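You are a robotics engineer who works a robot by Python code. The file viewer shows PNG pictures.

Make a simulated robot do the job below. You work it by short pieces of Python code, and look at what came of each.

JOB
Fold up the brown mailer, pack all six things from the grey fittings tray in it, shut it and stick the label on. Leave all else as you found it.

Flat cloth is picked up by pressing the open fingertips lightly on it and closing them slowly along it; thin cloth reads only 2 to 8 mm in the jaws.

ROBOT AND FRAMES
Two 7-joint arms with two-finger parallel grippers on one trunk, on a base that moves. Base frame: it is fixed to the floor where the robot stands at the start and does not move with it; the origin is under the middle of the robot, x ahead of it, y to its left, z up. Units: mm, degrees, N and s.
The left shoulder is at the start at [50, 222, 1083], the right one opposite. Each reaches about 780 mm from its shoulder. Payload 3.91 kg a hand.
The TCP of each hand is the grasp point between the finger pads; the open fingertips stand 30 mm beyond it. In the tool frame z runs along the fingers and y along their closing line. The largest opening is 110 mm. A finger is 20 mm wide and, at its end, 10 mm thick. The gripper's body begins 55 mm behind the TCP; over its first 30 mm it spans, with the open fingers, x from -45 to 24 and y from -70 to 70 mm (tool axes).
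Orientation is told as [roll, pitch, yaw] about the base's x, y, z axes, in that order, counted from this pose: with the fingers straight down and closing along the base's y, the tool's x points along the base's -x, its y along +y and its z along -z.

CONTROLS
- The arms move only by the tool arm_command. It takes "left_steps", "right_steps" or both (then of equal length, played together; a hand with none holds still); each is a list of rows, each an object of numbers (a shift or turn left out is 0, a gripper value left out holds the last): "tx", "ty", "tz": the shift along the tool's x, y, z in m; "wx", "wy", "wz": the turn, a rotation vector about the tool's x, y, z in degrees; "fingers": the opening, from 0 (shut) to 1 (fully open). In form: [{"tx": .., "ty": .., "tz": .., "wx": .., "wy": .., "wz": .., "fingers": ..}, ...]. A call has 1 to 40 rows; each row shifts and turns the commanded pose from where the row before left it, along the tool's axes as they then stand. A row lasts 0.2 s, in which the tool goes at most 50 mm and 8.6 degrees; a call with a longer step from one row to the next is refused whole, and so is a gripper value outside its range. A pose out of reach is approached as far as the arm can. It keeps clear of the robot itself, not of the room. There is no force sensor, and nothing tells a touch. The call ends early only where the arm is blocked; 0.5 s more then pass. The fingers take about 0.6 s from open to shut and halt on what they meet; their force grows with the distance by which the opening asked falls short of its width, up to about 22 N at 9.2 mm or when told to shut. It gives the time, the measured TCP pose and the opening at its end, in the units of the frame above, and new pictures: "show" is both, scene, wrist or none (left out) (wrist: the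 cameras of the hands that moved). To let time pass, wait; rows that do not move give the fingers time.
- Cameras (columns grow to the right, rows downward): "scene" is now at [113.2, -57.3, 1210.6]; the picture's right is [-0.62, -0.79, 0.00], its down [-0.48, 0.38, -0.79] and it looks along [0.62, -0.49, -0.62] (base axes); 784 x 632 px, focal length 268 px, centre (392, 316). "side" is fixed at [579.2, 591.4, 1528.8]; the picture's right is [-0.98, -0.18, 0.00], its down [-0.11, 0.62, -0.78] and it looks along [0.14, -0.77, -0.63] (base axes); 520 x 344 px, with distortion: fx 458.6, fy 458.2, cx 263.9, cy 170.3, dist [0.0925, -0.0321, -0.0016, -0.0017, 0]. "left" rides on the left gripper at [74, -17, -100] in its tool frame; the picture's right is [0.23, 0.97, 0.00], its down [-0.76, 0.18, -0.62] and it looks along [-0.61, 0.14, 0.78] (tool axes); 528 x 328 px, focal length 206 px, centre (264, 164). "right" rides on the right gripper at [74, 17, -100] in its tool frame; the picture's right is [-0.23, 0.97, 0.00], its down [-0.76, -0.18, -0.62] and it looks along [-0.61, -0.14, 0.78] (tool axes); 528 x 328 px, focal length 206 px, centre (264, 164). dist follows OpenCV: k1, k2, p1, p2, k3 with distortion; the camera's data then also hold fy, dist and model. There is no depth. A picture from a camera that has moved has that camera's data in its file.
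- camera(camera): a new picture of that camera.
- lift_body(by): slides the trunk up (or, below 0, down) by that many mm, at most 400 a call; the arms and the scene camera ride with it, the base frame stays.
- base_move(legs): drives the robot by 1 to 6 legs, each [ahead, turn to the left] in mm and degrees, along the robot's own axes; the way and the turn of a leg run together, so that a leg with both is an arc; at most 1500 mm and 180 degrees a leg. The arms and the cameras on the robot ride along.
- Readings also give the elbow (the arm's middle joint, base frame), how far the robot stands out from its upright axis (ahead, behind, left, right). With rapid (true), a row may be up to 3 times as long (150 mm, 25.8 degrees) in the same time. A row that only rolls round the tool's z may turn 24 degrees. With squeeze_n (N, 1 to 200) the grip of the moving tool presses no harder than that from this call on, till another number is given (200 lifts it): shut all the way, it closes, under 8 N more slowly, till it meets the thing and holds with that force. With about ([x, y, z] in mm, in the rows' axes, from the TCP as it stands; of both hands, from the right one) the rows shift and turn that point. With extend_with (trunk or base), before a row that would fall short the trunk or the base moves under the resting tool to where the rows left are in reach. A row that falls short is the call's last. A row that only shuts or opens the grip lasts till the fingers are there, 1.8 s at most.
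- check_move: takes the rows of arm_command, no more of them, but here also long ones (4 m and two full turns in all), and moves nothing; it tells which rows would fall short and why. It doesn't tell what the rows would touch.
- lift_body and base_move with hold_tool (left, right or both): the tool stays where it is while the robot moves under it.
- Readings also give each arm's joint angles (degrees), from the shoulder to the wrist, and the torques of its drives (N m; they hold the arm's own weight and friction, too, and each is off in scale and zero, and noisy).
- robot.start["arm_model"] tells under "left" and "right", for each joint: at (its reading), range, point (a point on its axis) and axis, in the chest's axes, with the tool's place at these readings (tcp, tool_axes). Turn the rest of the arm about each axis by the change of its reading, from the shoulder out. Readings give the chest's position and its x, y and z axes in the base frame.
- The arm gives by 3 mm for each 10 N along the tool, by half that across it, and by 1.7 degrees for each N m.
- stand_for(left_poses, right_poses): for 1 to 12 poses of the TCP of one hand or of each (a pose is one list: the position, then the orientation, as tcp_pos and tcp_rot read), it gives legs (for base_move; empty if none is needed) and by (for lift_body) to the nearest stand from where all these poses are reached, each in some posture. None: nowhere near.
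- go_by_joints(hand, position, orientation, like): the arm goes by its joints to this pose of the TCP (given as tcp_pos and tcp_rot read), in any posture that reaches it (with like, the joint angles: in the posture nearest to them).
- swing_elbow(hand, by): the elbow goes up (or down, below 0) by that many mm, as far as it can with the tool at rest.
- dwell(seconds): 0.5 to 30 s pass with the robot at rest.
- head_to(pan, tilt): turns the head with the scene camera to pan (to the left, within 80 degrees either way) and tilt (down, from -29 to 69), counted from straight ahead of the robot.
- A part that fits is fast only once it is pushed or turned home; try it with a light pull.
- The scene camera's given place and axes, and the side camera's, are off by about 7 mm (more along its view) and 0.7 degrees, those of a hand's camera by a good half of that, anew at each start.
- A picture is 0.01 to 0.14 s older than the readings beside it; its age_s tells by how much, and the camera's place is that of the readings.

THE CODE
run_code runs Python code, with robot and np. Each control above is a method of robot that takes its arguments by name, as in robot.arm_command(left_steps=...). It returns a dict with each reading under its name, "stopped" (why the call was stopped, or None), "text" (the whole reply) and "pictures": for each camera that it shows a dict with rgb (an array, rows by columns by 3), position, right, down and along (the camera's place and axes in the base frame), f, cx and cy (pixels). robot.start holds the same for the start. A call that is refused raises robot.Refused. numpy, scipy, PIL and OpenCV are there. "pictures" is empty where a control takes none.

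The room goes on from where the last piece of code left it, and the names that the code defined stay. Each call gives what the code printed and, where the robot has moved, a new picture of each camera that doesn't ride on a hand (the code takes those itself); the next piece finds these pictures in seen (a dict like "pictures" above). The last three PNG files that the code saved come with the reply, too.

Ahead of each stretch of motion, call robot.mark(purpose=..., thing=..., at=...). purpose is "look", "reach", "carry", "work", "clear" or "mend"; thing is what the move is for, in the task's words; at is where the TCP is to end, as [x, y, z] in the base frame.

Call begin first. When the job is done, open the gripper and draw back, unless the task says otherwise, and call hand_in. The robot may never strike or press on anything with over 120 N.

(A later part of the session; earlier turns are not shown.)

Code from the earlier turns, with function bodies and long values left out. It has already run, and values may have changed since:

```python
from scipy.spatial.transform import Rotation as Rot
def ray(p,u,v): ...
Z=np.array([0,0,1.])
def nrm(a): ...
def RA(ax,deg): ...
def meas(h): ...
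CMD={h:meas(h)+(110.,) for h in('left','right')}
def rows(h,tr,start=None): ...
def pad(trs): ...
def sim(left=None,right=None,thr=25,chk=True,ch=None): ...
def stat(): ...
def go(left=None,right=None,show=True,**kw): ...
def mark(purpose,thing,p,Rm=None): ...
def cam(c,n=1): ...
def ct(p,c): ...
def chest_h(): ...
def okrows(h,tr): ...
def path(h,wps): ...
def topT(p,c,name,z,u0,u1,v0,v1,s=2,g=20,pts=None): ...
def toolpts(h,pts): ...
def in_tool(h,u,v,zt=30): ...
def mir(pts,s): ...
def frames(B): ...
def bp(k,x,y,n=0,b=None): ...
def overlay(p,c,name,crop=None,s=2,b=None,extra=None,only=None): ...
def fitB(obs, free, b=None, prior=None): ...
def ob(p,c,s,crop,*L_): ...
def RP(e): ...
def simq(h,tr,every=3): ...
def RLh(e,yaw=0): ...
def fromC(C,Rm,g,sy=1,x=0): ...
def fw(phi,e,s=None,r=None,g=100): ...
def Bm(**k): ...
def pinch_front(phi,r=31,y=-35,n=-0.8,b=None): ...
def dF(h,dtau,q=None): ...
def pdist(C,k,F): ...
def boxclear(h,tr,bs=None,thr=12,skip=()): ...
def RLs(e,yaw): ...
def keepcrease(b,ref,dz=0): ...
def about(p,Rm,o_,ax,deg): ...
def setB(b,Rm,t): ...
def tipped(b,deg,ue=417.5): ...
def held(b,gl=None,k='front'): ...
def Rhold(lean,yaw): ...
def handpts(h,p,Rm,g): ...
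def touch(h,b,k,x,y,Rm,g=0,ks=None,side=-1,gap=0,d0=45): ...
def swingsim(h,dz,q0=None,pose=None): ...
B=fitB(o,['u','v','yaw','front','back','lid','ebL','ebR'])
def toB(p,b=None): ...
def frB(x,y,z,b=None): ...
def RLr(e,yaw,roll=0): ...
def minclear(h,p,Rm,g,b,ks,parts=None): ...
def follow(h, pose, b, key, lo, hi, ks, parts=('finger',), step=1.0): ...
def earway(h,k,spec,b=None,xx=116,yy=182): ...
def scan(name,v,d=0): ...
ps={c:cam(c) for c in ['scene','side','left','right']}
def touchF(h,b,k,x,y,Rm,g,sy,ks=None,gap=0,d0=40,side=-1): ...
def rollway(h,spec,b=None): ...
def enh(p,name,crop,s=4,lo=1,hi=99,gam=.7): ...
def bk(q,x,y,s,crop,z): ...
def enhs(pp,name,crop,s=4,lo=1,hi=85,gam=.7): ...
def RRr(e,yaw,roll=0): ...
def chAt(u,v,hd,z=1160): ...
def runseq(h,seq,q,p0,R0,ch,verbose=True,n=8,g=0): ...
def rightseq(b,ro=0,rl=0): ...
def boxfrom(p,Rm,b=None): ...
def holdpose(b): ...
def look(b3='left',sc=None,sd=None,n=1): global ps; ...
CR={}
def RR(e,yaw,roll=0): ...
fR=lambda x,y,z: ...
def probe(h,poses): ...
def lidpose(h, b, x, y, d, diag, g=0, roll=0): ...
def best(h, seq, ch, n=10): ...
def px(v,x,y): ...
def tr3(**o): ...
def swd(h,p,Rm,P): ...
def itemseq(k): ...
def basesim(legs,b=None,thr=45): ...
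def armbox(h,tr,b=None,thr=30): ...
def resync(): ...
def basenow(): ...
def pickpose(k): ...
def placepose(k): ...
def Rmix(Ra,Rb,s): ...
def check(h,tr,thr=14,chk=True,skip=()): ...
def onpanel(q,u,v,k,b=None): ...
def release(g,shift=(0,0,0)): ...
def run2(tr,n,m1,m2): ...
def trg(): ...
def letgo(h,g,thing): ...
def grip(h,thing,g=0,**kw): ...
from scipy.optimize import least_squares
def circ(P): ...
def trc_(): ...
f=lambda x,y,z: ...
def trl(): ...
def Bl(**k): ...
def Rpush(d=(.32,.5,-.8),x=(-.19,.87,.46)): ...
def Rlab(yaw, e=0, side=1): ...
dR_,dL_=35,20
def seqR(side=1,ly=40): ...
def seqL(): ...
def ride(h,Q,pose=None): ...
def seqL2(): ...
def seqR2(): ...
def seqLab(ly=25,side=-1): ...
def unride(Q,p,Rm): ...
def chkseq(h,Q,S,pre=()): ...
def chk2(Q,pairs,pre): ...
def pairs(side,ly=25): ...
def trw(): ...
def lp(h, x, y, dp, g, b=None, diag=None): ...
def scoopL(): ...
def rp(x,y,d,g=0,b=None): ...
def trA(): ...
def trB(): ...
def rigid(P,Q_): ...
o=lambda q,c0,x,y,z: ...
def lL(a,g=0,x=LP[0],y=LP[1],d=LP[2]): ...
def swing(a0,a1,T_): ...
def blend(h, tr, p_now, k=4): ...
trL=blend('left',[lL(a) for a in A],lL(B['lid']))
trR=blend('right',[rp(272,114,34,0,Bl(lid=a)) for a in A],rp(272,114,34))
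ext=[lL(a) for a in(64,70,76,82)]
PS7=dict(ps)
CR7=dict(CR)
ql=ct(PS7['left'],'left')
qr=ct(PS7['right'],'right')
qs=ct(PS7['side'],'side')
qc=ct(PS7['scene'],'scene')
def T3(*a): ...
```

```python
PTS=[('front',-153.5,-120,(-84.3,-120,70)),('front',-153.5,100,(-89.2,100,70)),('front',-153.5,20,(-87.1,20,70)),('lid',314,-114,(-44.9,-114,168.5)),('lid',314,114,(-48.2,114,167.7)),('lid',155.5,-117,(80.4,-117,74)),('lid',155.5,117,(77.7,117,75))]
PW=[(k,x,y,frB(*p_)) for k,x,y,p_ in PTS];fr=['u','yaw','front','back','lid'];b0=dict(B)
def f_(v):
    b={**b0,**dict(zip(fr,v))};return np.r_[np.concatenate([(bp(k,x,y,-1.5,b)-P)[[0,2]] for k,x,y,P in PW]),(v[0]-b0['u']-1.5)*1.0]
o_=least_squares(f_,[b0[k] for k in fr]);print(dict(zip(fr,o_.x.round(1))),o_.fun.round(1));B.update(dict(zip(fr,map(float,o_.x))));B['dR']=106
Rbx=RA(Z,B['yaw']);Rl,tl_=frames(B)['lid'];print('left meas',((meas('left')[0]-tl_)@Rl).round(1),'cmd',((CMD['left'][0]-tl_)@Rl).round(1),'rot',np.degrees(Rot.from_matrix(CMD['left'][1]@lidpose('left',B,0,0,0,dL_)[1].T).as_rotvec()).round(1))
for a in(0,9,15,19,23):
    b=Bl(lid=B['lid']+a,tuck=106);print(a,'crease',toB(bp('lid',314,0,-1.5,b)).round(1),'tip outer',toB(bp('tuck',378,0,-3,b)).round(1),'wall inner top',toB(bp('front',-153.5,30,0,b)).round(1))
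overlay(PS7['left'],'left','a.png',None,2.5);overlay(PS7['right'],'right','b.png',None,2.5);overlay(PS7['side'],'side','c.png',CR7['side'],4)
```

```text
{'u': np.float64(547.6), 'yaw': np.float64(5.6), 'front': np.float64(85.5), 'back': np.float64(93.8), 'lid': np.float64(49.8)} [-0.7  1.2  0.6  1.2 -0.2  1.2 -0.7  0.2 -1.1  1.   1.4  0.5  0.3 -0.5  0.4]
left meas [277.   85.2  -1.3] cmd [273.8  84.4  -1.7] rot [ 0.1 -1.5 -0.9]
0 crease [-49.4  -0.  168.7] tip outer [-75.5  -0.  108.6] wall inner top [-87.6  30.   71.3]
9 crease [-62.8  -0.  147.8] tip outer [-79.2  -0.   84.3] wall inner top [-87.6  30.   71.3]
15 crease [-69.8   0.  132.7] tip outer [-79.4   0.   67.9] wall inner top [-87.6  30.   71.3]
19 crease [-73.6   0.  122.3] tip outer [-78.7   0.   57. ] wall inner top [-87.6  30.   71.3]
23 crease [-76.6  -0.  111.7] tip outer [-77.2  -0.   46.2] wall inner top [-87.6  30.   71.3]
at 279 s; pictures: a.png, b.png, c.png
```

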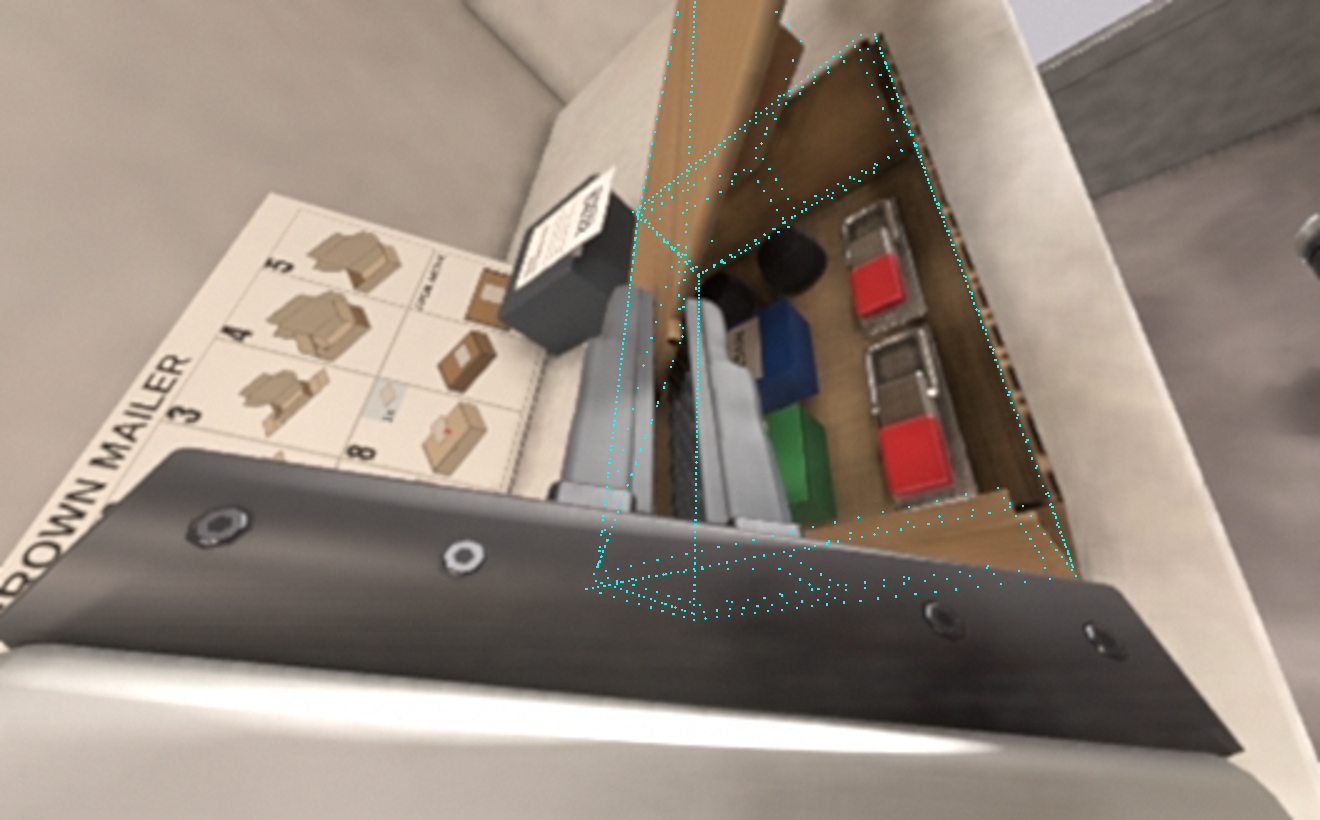

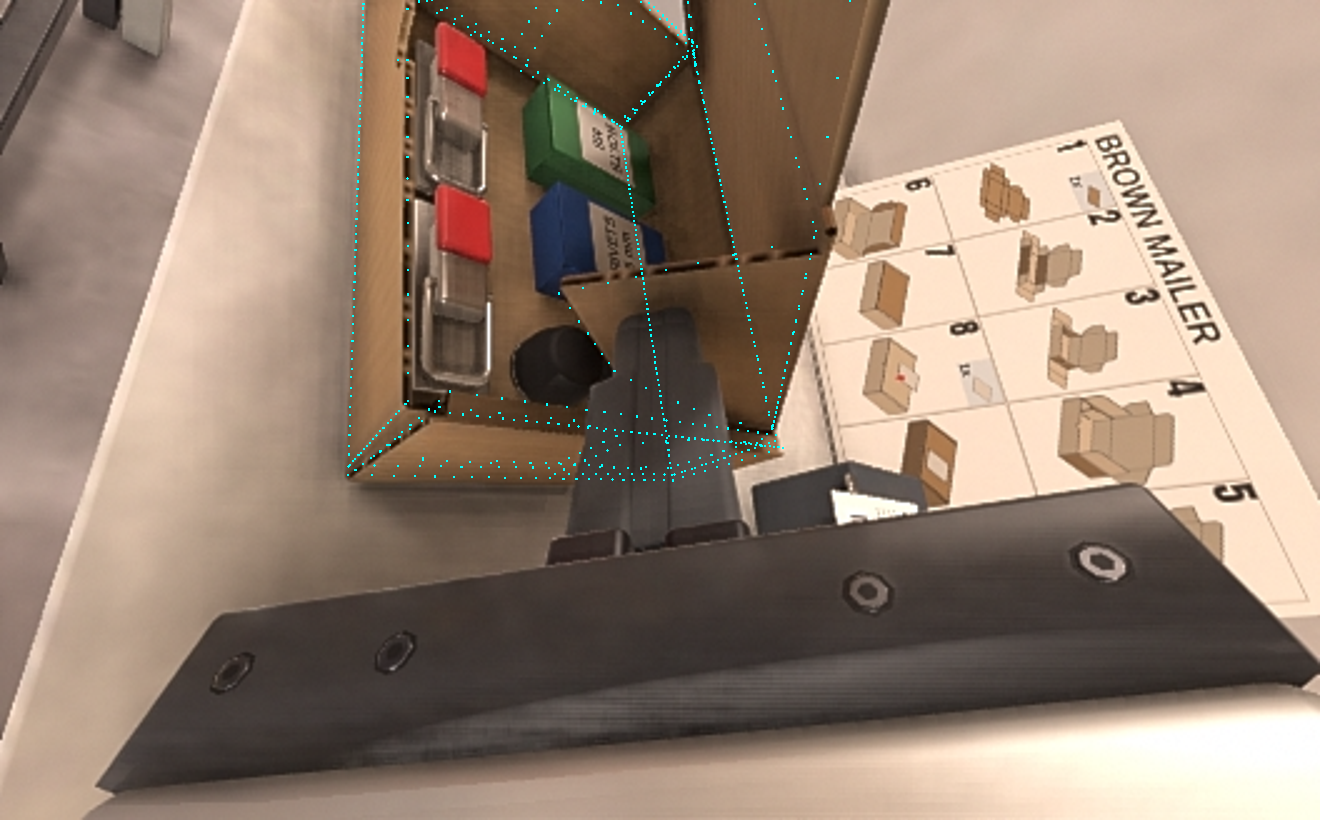

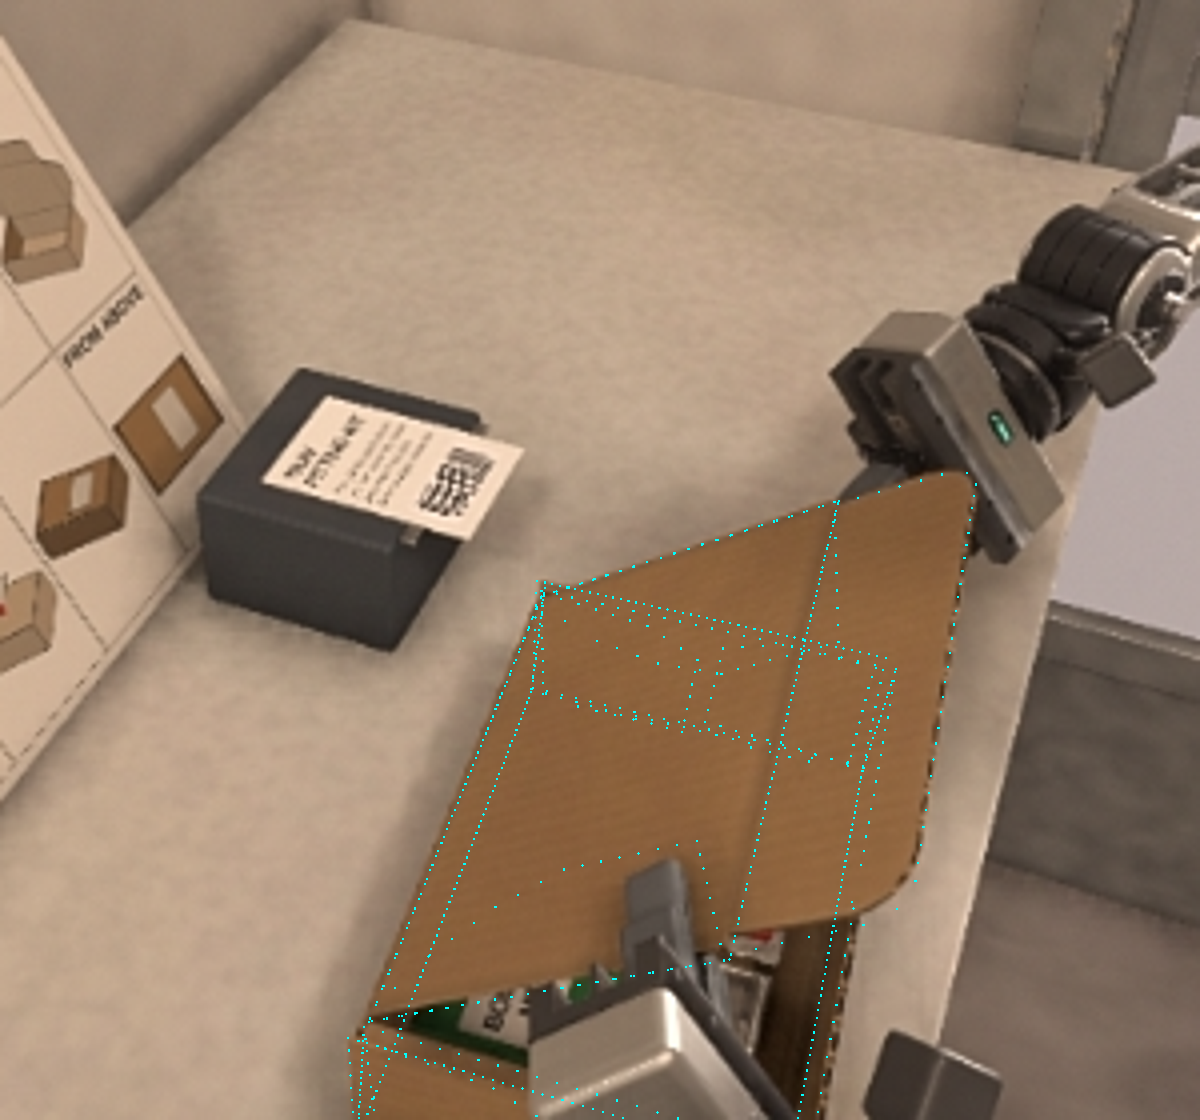

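```python
R0r=CMD['right'][1];dnew=Rbx@nrm([.33,.5,-.8]);ax=np.cross(R0r[:,2],dnew);RPU=RA(ax,np.degrees(np.arcsin(np.linalg.norm(ax))))@R0r
print((Rbx.T@RPU).round(2))
A0=B['lid']
def tpush(a,t,r=46,gap=0,y=0):
    b=Bl(lid=a,tuck=t);F=frames(b);Rk,tk=F['tuck'];n=-Rk[:,2]
    # put the finger point nearest to the tuck's face at distance r from the crease
    C,Rr,Nn=handpts('right',np.zeros(3),RPU,0);m=np.array(Nn)=='finger';C=C[m];Rr=Rr[m];hgt=C@n-Rr;w=np.exp(-(hgt-hgt.min())/1.5);c=(w[:,None]*C).sum(0)/w.sum()
    P=tk+Rk@np.array([314+r,y,-3.]);return P+n*(gap-hgt.min())-(c-n*(c@n))
p0r=CMD['right'][0];print(toB(p0r))
def trT1():return path('right',[(.45,p0r-28*R0r[:,2]+[0,0,3],R0r,0),(.6,frB(-58,-158,175),Rmix(R0r,RPU,.35),0),(.55,frB(-76,-105,226),Rmix(R0r,RPU,.7),0),(.65,tpush(A0,0,gap=22),RPU,0),(.35,tpush(A0,0,gap=3),RPU,0)])
tr1=trT1();boxclear('right',tr1,thr=22);armbox('right',tr1);sim(None,tr1);simq('right',tr1,2)
for a,t in[(0,0),(0,25),(0,50),(0,75),(3,95),(9,106),(15,106)]:
    p_=tpush(A0+a,t);b=Bl(lid=A0+a,tuck=t);print(a,t,toB(p_).round(1),minclear('right',p_,RPU,0,b,['tuck','lid']),minclear('right',p_,RPU,0,b,['tuck','lid'],['body','cam','flange']),minclear('right',p_,RPU,0,b,['front']))
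```

```text
[[-0.53  0.78  0.33]
 [ 0.8   0.33  0.5 ]
 [ 0.28  0.53 -0.8 ]]
[ -32.86 -113.32  112.37]
right vs box {('dR', 'finger'): (6.9, 0), ('tuck', 'finger'): (6.0, 12)}
right arm vs box {}
n 13 near {} hands (np.float64(103.2), 'finger', 'finger', 12)
right q [  86.   19.  -74.  118. -108.   75.  -25.] elbow [ 438. -164. 1156.] max step 46 5.1
every row is in reach
0 [522. 110. 969.] [  48.   57.  -69.  124. -110.   19.  -67.] elb [ 286. -326. 1054.] 0.0
2 [512.  87. 986.] [  51.   63.  -69.  128. -103.   19.  -70.] elb [ 271. -343. 1078.] 0.0
4 [ 506.   72. 1023.] [  60.   65.  -65.  132. -100.   37.  -62.] elb [ 279. -348. 1105.] 0.0
6 [ 488.   98. 1068.] [  73.   55.  -63.  134. -100.   57.  -46.] elb [ 330. -320. 1124.] 0.0
8 [ 483.  158. 1078.] [  83.   36.  -67.  127. -103.   70.  -33.] elb [ 400. -248. 1145.] 0.0
10 [ 485.  230. 1071.] [  88.   18.  -72.  115. -105.   76.  -27.] elb [ 438. -163. 1164.] 0.0
12 [ 474.  231. 1055.] [  86.   19.  -74.  118. -108.   75.  -25.] elb [ 438. -164. 1156.] 0.0
0 0 [-75.6   3.5 199.4] (-0.0, 'tuck', np.str_('finger')) (30.6, 'tuck', np.str_('body')) (122.3, 'front', np.str_('finger'))
0 25 [-89.6   6.2 184.3] (-0.0, 'tuck', np.str_('finger')) (40.5, 'tuck', np.str_('body')) (107.0, 'front', np.str_('finger'))
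0 50 [-94.6   7.3 164.5] (0.0, 'tuck', np.str_('finger')) (49.7, 'tuck', np.str_('body')) (87.7, 'front', np.str_('finger'))
0 75 [-93.4   5.9 142.2] (-0.0, 'tuck', np.str_('finger')) (52.2, 'tuck', np.str_('body')) (65.3, 'front', np.str_('finger'))
3 95 [-88.8   4.9 119.2] (0.0, 'tuck', np.str_('finger')) (33.9, 'tuck', np.str_('body')) (42.2, 'front', np.str_('finger'))
9 106 [-85.4   5.   97.4] (0.0, 'tuck', np.str_('finger')) (21.1, 'tuck', np.str_('body')) (20.8, 'front', np.str_('finger'))
15 106 [-87.7   5.2  80.2] (-0.0, 'tuck', np.str_('finger')) (17.0, 'lid', np.str_('body')) (5.7, 'front', np.str_('finger'))
at 279 s; pictures: scene, side
```

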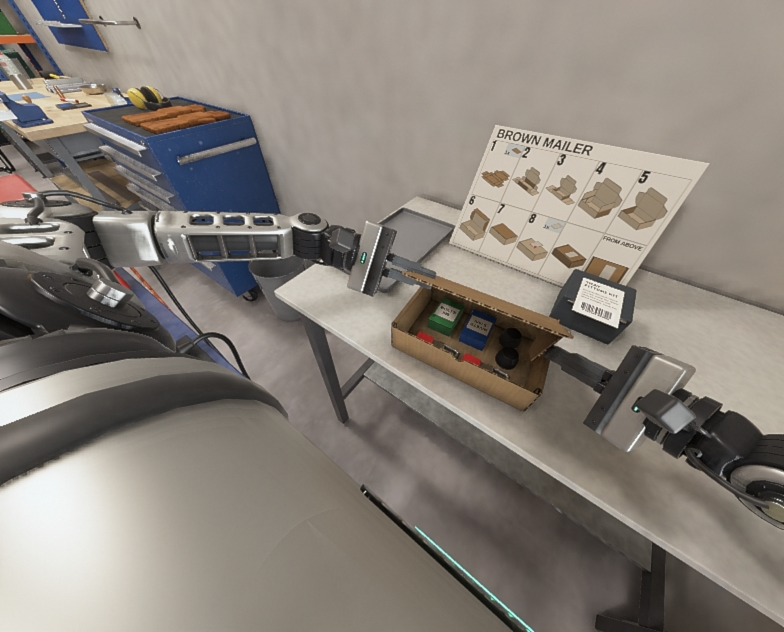

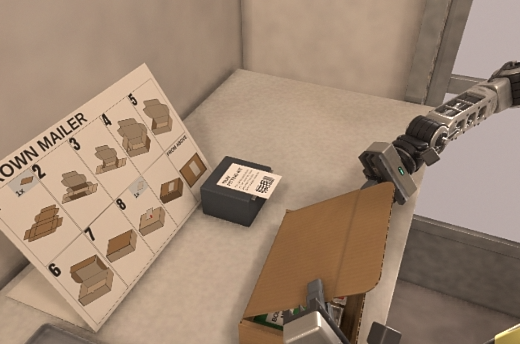

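```python
PL0=CMD['left'][:2]
def lLa(da,g=0):
    F0=frames(Bl(lid=A0))['lid'];F1=frames(Bl(lid=A0+da))['lid'];D=F1[0]@F0[0].T;return F1[1]+D@(PL0[0]-F0[1]),D@PL0[1],g
mark('reach','tuck flap of the mailer',tr1);go(None,tr1,show=False)
Ts=swing(0,106,2.2);Da=np.interp(Ts,[0,55,85,100,106],[0,0,2.5,6.5,9])
trR=[(tpush(A0+a,t),RPU,0) for a,t in zip(Da,Ts)];trL=[lLa(a) for a in Da]
print(np.c_[Ts,Da].round(1).tolist())
t=robot.check_move(left_steps=rows('left',trL),right_steps=rows('right',trR))['text'];print(t)
if 'every row' in t:
    mark('work','tuck flap of the mailer',trR);go(trL,trR);B.update(lid=A0+9,tuck=106,dR=90)
look('left')
```

```text
[[4.0, 0.0], [11.1, 0.0], [20.9, 0.0], [32.9, 0.0], [46.1, 0.0], [59.9, 0.4], [73.1, 1.5], [85.1, 2.5], [94.9, 5.1], [102.0, 7.3], [106.0, 9.0]]
every row is in reach
left tip [513.1 316.8 981.7] off [ 0.6  1.  -0.7] rot [0.8 0.1 0. ] g 6.4 q [  6.  75. -27. 114. 158. -36.  17.] elb [ 178.  644. 1085.] tq [10.12, 7.89, 7.63, 4.52, 1.76, -0.6, 0.08]
right tip [460.5 232.1 952.2] off [-1.6  1.1  1.9] rot [ 0.5 -0.2  0.5] g 0.0 q [  76.   21.  -86.  121. -124.   66.  -21.] elb [ 428. -173. 1103.] tq [9.03, 0.74, 3.17, -0.5, -0.16, 0.32, 0.01]
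t 285.5 chest [ 100.  136. 1167.]
{'scene': (317, 157, 647, 457), 'side': (150, 64, 450, 344)}
at 285 s; pictures: scene, side, a.png, b.png, c.png
```

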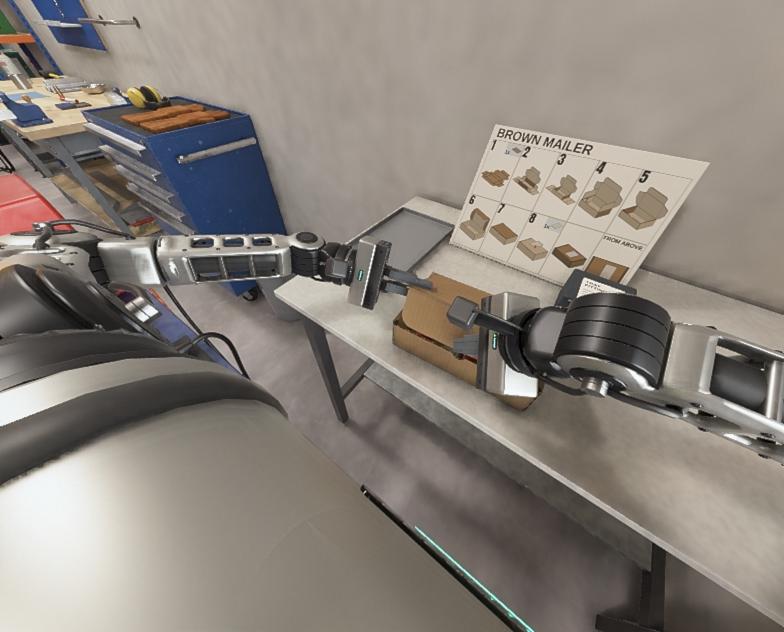

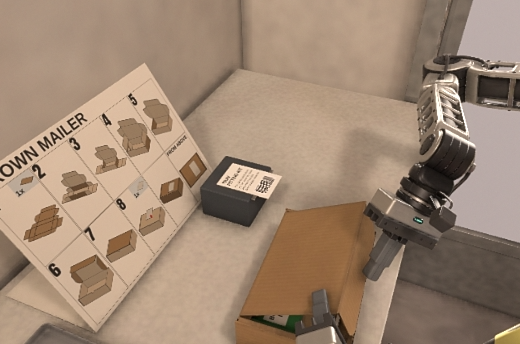

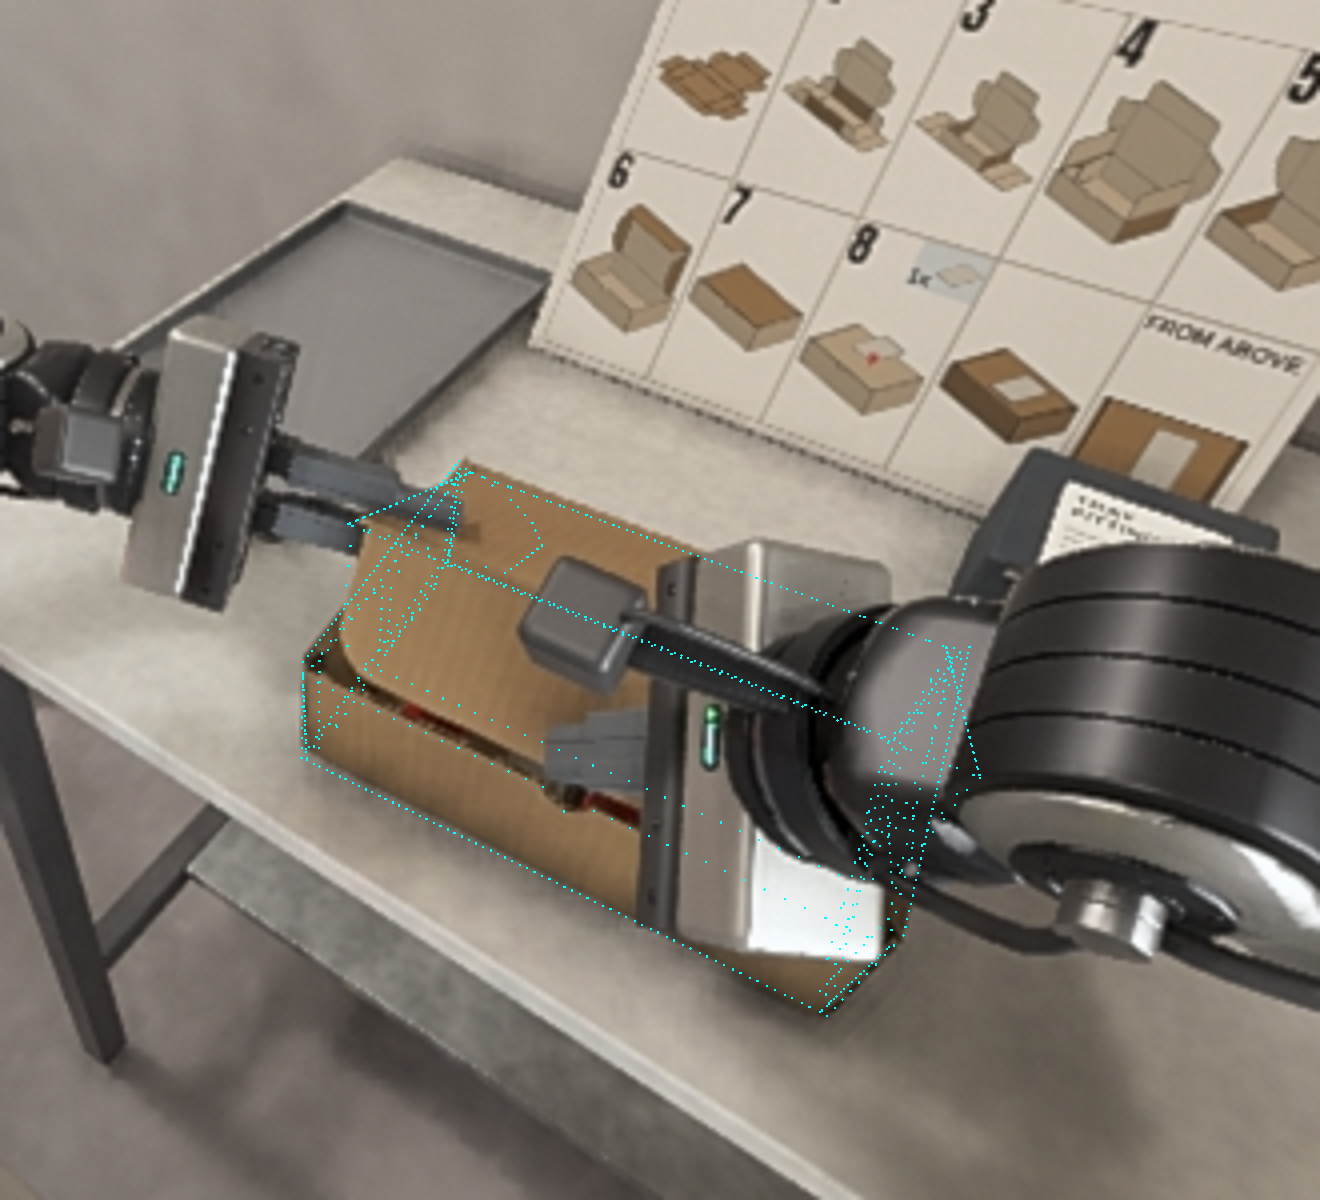

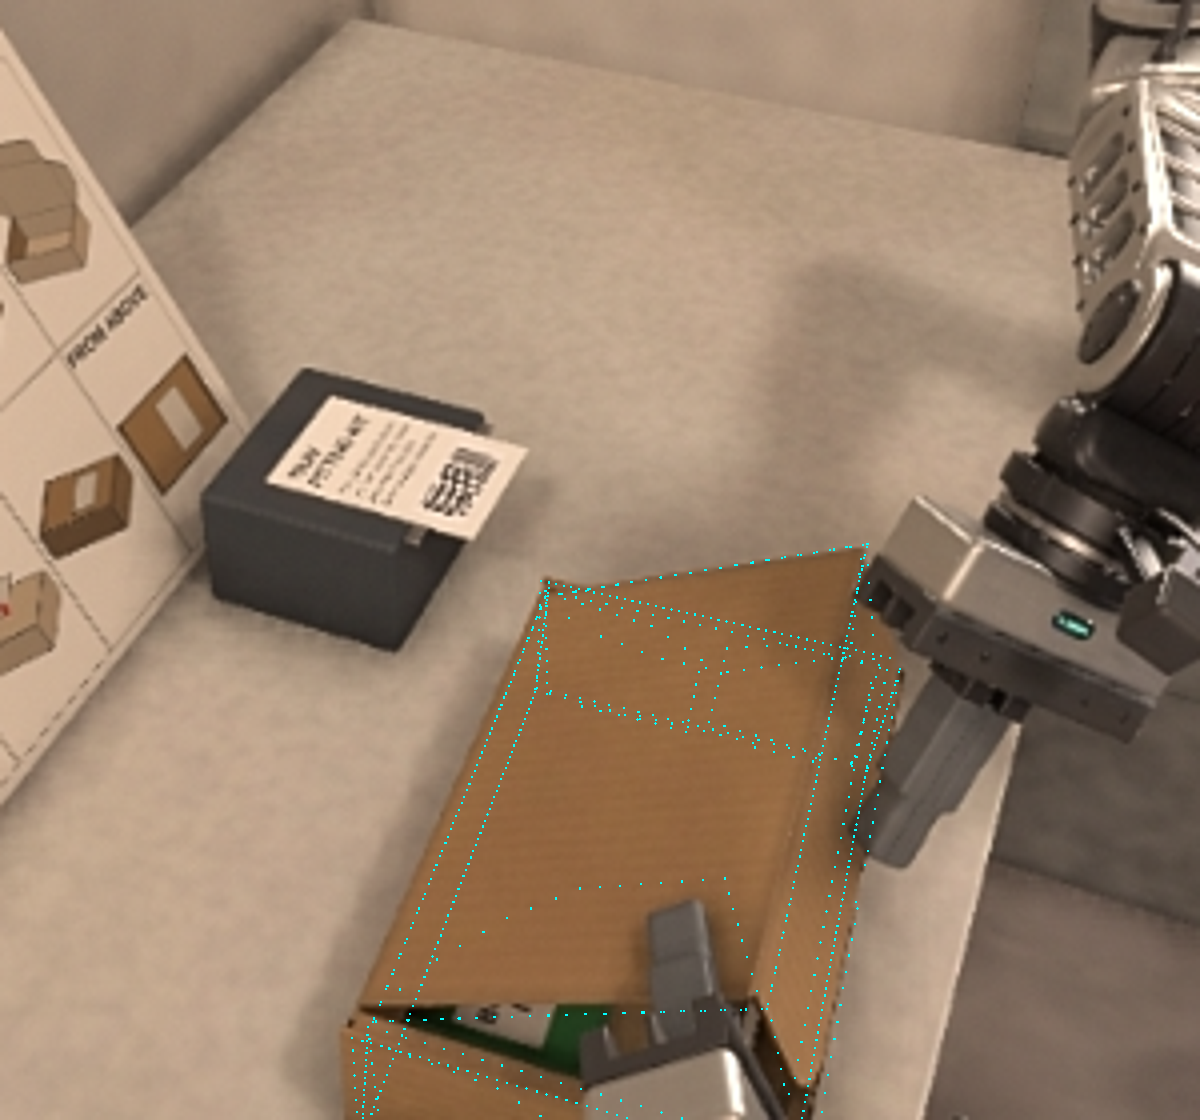

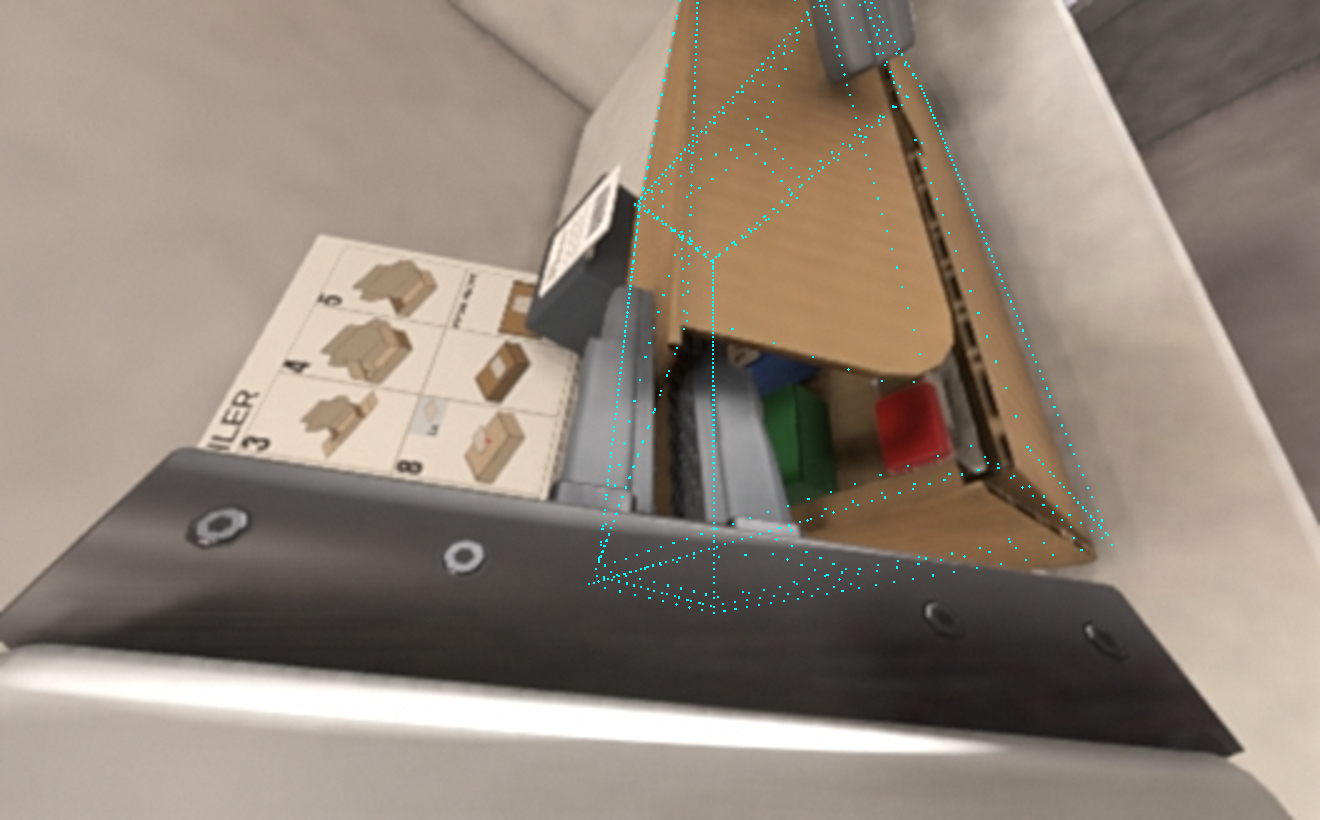

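```python
PS8=dict(ps);CR8=dict(CR)
overlay(ps['right'],'right','a.png',None,2.5);enh(ps['left'],'b.png',(250,0,450,240),5,gam=.8);enh(ps['scene'],'c.png',(380,270,500,380),9,gam=.8)
```

```text
at 285 s; pictures: a.png, b.png, c.png
```

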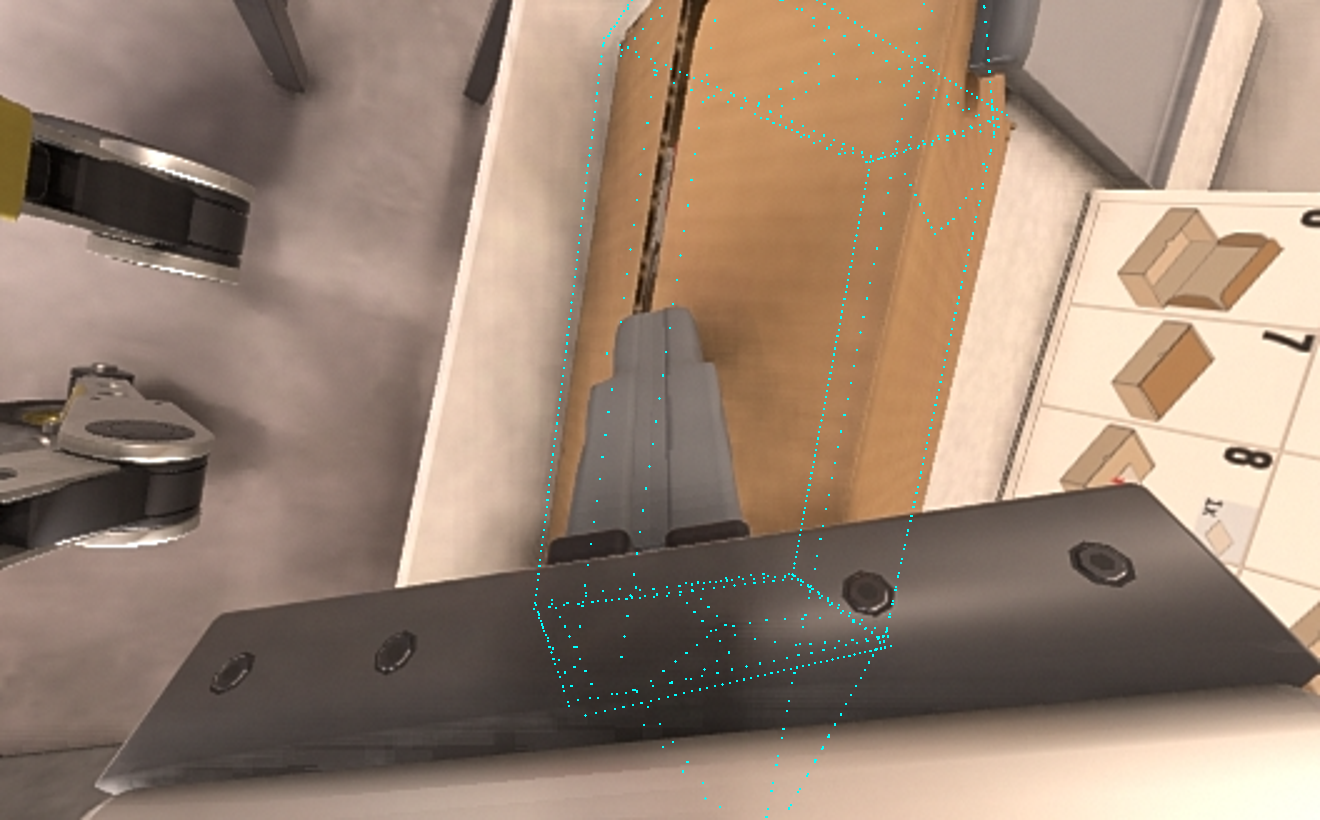

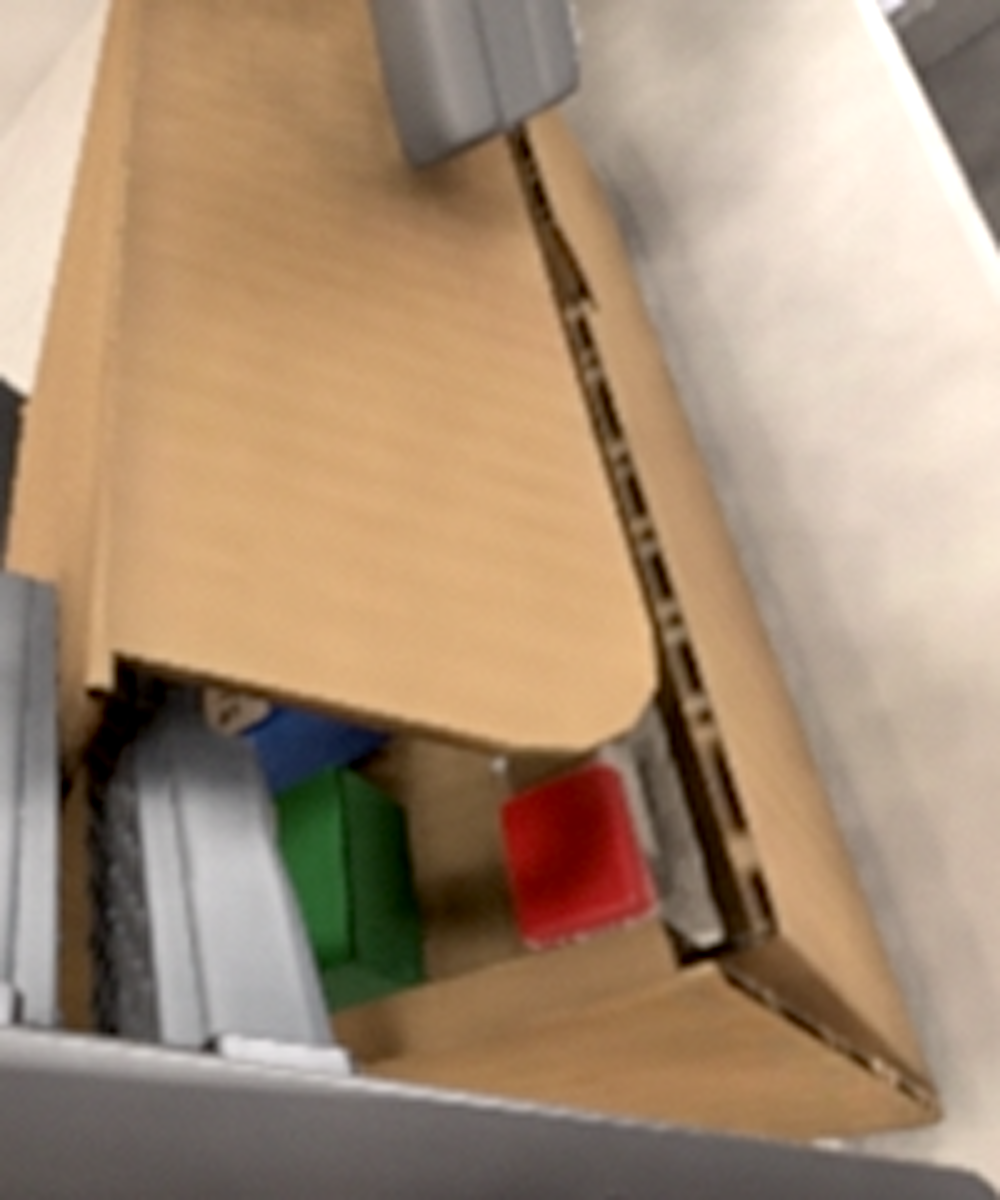

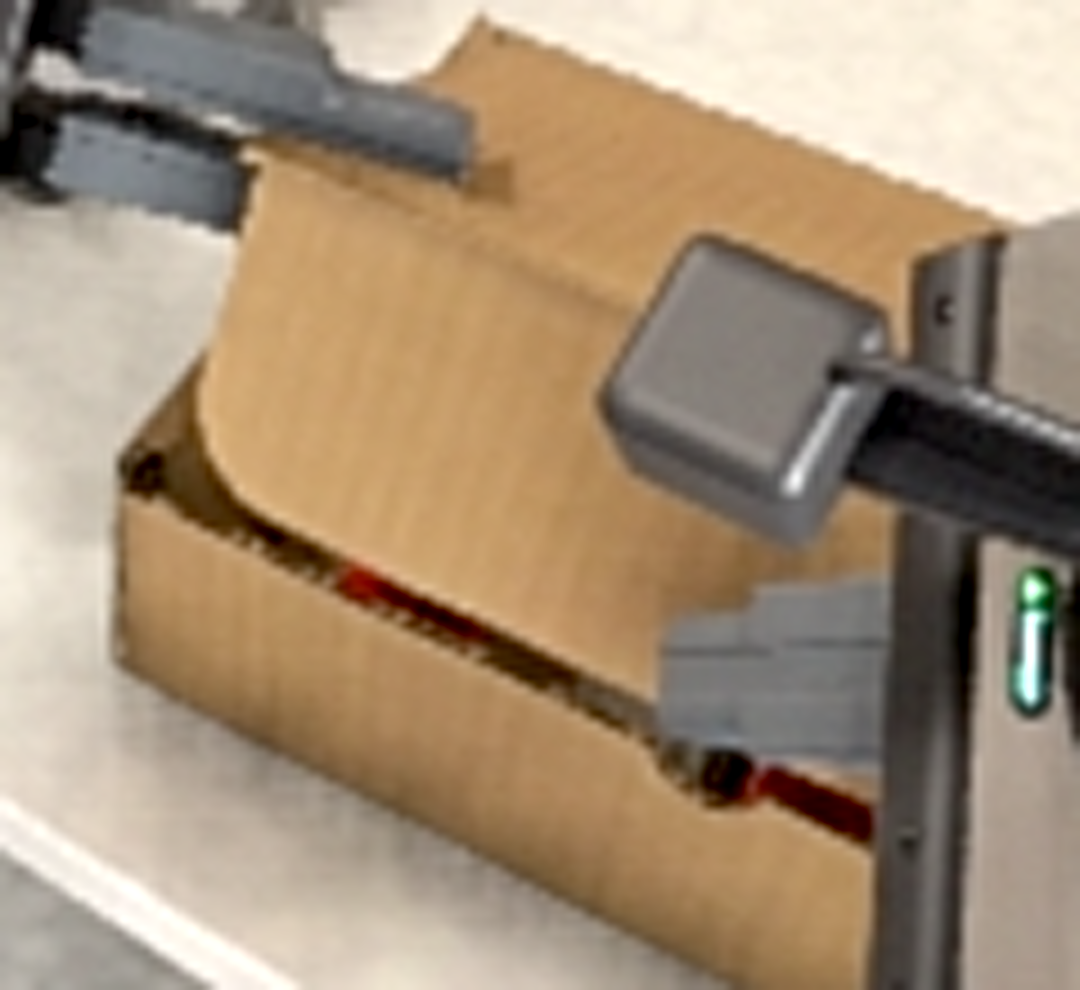

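```python
def line3(views,y):
    A=[];b_=[];Rb,tb=frames(B)['base']
    for q,s,c0,P1,P2 in views:
        o1,d1=ray(q,c0[0]+P1[0]/s-.5,c0[1]+P1[1]/s-.5);o2,d2=ray(q,c0[0]+P2[0]/s-.5,c0[1]+P2[1]/s-.5);n=Rb.T@nrm(np.cross(d1,d2));o_=toB(o1)
        A.append([n[0],n[2]]);b_.append(n@o_-n[1]*y)
    x=np.linalg.lstsq(np.array(A),np.array(b_),rcond=None)[0];return x.round(1),(np.array(A)@x-b_).round(1),np.round(A,2).tolist()
ql=ct(PS8['left'],'left');qr=ct(PS8['right'],'right');qs=ct(PS8['side'],'side');qc=ct(PS8['scene'],'scene')
for y in(0,80):
    print(y,'tuck tip',line3([(ql,5,(250,0),(515,160),(650,620)),(qr,2.5,(0,0),(690,60),(655,300)),(qc,9,(380,270),(290,525),(650,705))],y))
    print(y,'wall outer',line3([(ql,5,(250,0),(597,310),(770,900)),(qr,2.5,(0,0),(678,40),(633,310)),(qc,9,(380,270),(170,510),(630,735))],y))
    print(y,'crease',line3([(ql,5,(250,0),(130,20),(105,600)),(qr,2.5,(0,0),(935,100),(850,490)),(qs,4,CR8['side'],(862,550),(752,1000))],y))
print('pusher',toB(meas('right')[0]).round(1),'left',toB(meas('left')[0]).round(1))
```

```text
0 tuck tip (array([-85.6,  83.1]), array([ 1.5,  2.8, -1.4]), [[0.96, 0.29], [-0.9, -0.44], [-0.8, -0.59]])
0 wall outer (array([-89.3,  76.9]), array([ 1.3,  2.2, -0.9]), [[0.96, 0.27], [-0.91, -0.41], [-0.81, -0.58]])
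0 crease (array([-60. , 147.9]), array([1.1, 1.1, 0. ]), [[0.63, 0.78], [-0.64, -0.77], [1.0, 0.04]])
80 tuck tip (array([-85.9,  87.6]), array([ 0.8,  1.4, -0.7]), [[0.96, 0.29], [-0.9, -0.44], [-0.8, -0.59]])
80 wall outer (array([-85.9,  75.3]), array([ 1.2,  2.1, -0.9]), [[0.96, 0.27], [-0.91, -0.41], [-0.81, -0.58]])
80 crease (array([-58.7, 147.5]), array([1.9, 1.9, 0. ]), [[0.63, 0.78], [-0.64, -0.77], [1.0, 0.04]])
pusher [-87.    6.2  99.2] left [-26.3  85.4 128.7]
at 285 s; pictures: none, as the robot has not moved
```

```python
def ins(L_):
    return [lLa(9+a) for a,r_,e in L_],[(tpush(A0+9+a,106,r=r_,gap=-e),RPU,0) for a,r_,e in L_]
trL,trR=ins([(.5,46,3),(1.4,46,7),(2.4,46,9.5),(3.2,46,10.5)])
mark('work','tuck flap of the mailer',trR);go(trL,trR);B.update(lid=A0+12.2)
look('left');enh(ps['left'],'c.png',(250,0,450,240),5,gam=.8);enh(ps['right'],'b.png',(200,0,400,200),5,gam=.8)
```

```text
left tip [510.1 314.6 975.5] off [ 0.6 -0.9 -1. ] rot [0.8 0.1 0.4] g 6.4 q [ -1.  71. -19. 114. 152. -37.  17.] elb [ 167.  637. 1065.] tq [8.87, 7.2, 6.7, 5.31, 1.62, -1.05, 0.02]
right tip [468.9 232.  941.3] off [-2.1  0.   1.5] rot [0.3 0.2 0.4] g 0.0 q [  75.   21.  -87.  119. -125.   65.  -23.] elb [ 427. -171. 1096.] tq [9.57, 0.16, 3.93, -0.34, -0.56, 0.08, 0.05]
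t 286.6 chest [ 100.  135. 1167.]
{'scene': (317, 157, 647, 457), 'side': (150, 64, 450, 344)}
at 287 s; pictures: scene, side, a.png, c.png, b.png
```

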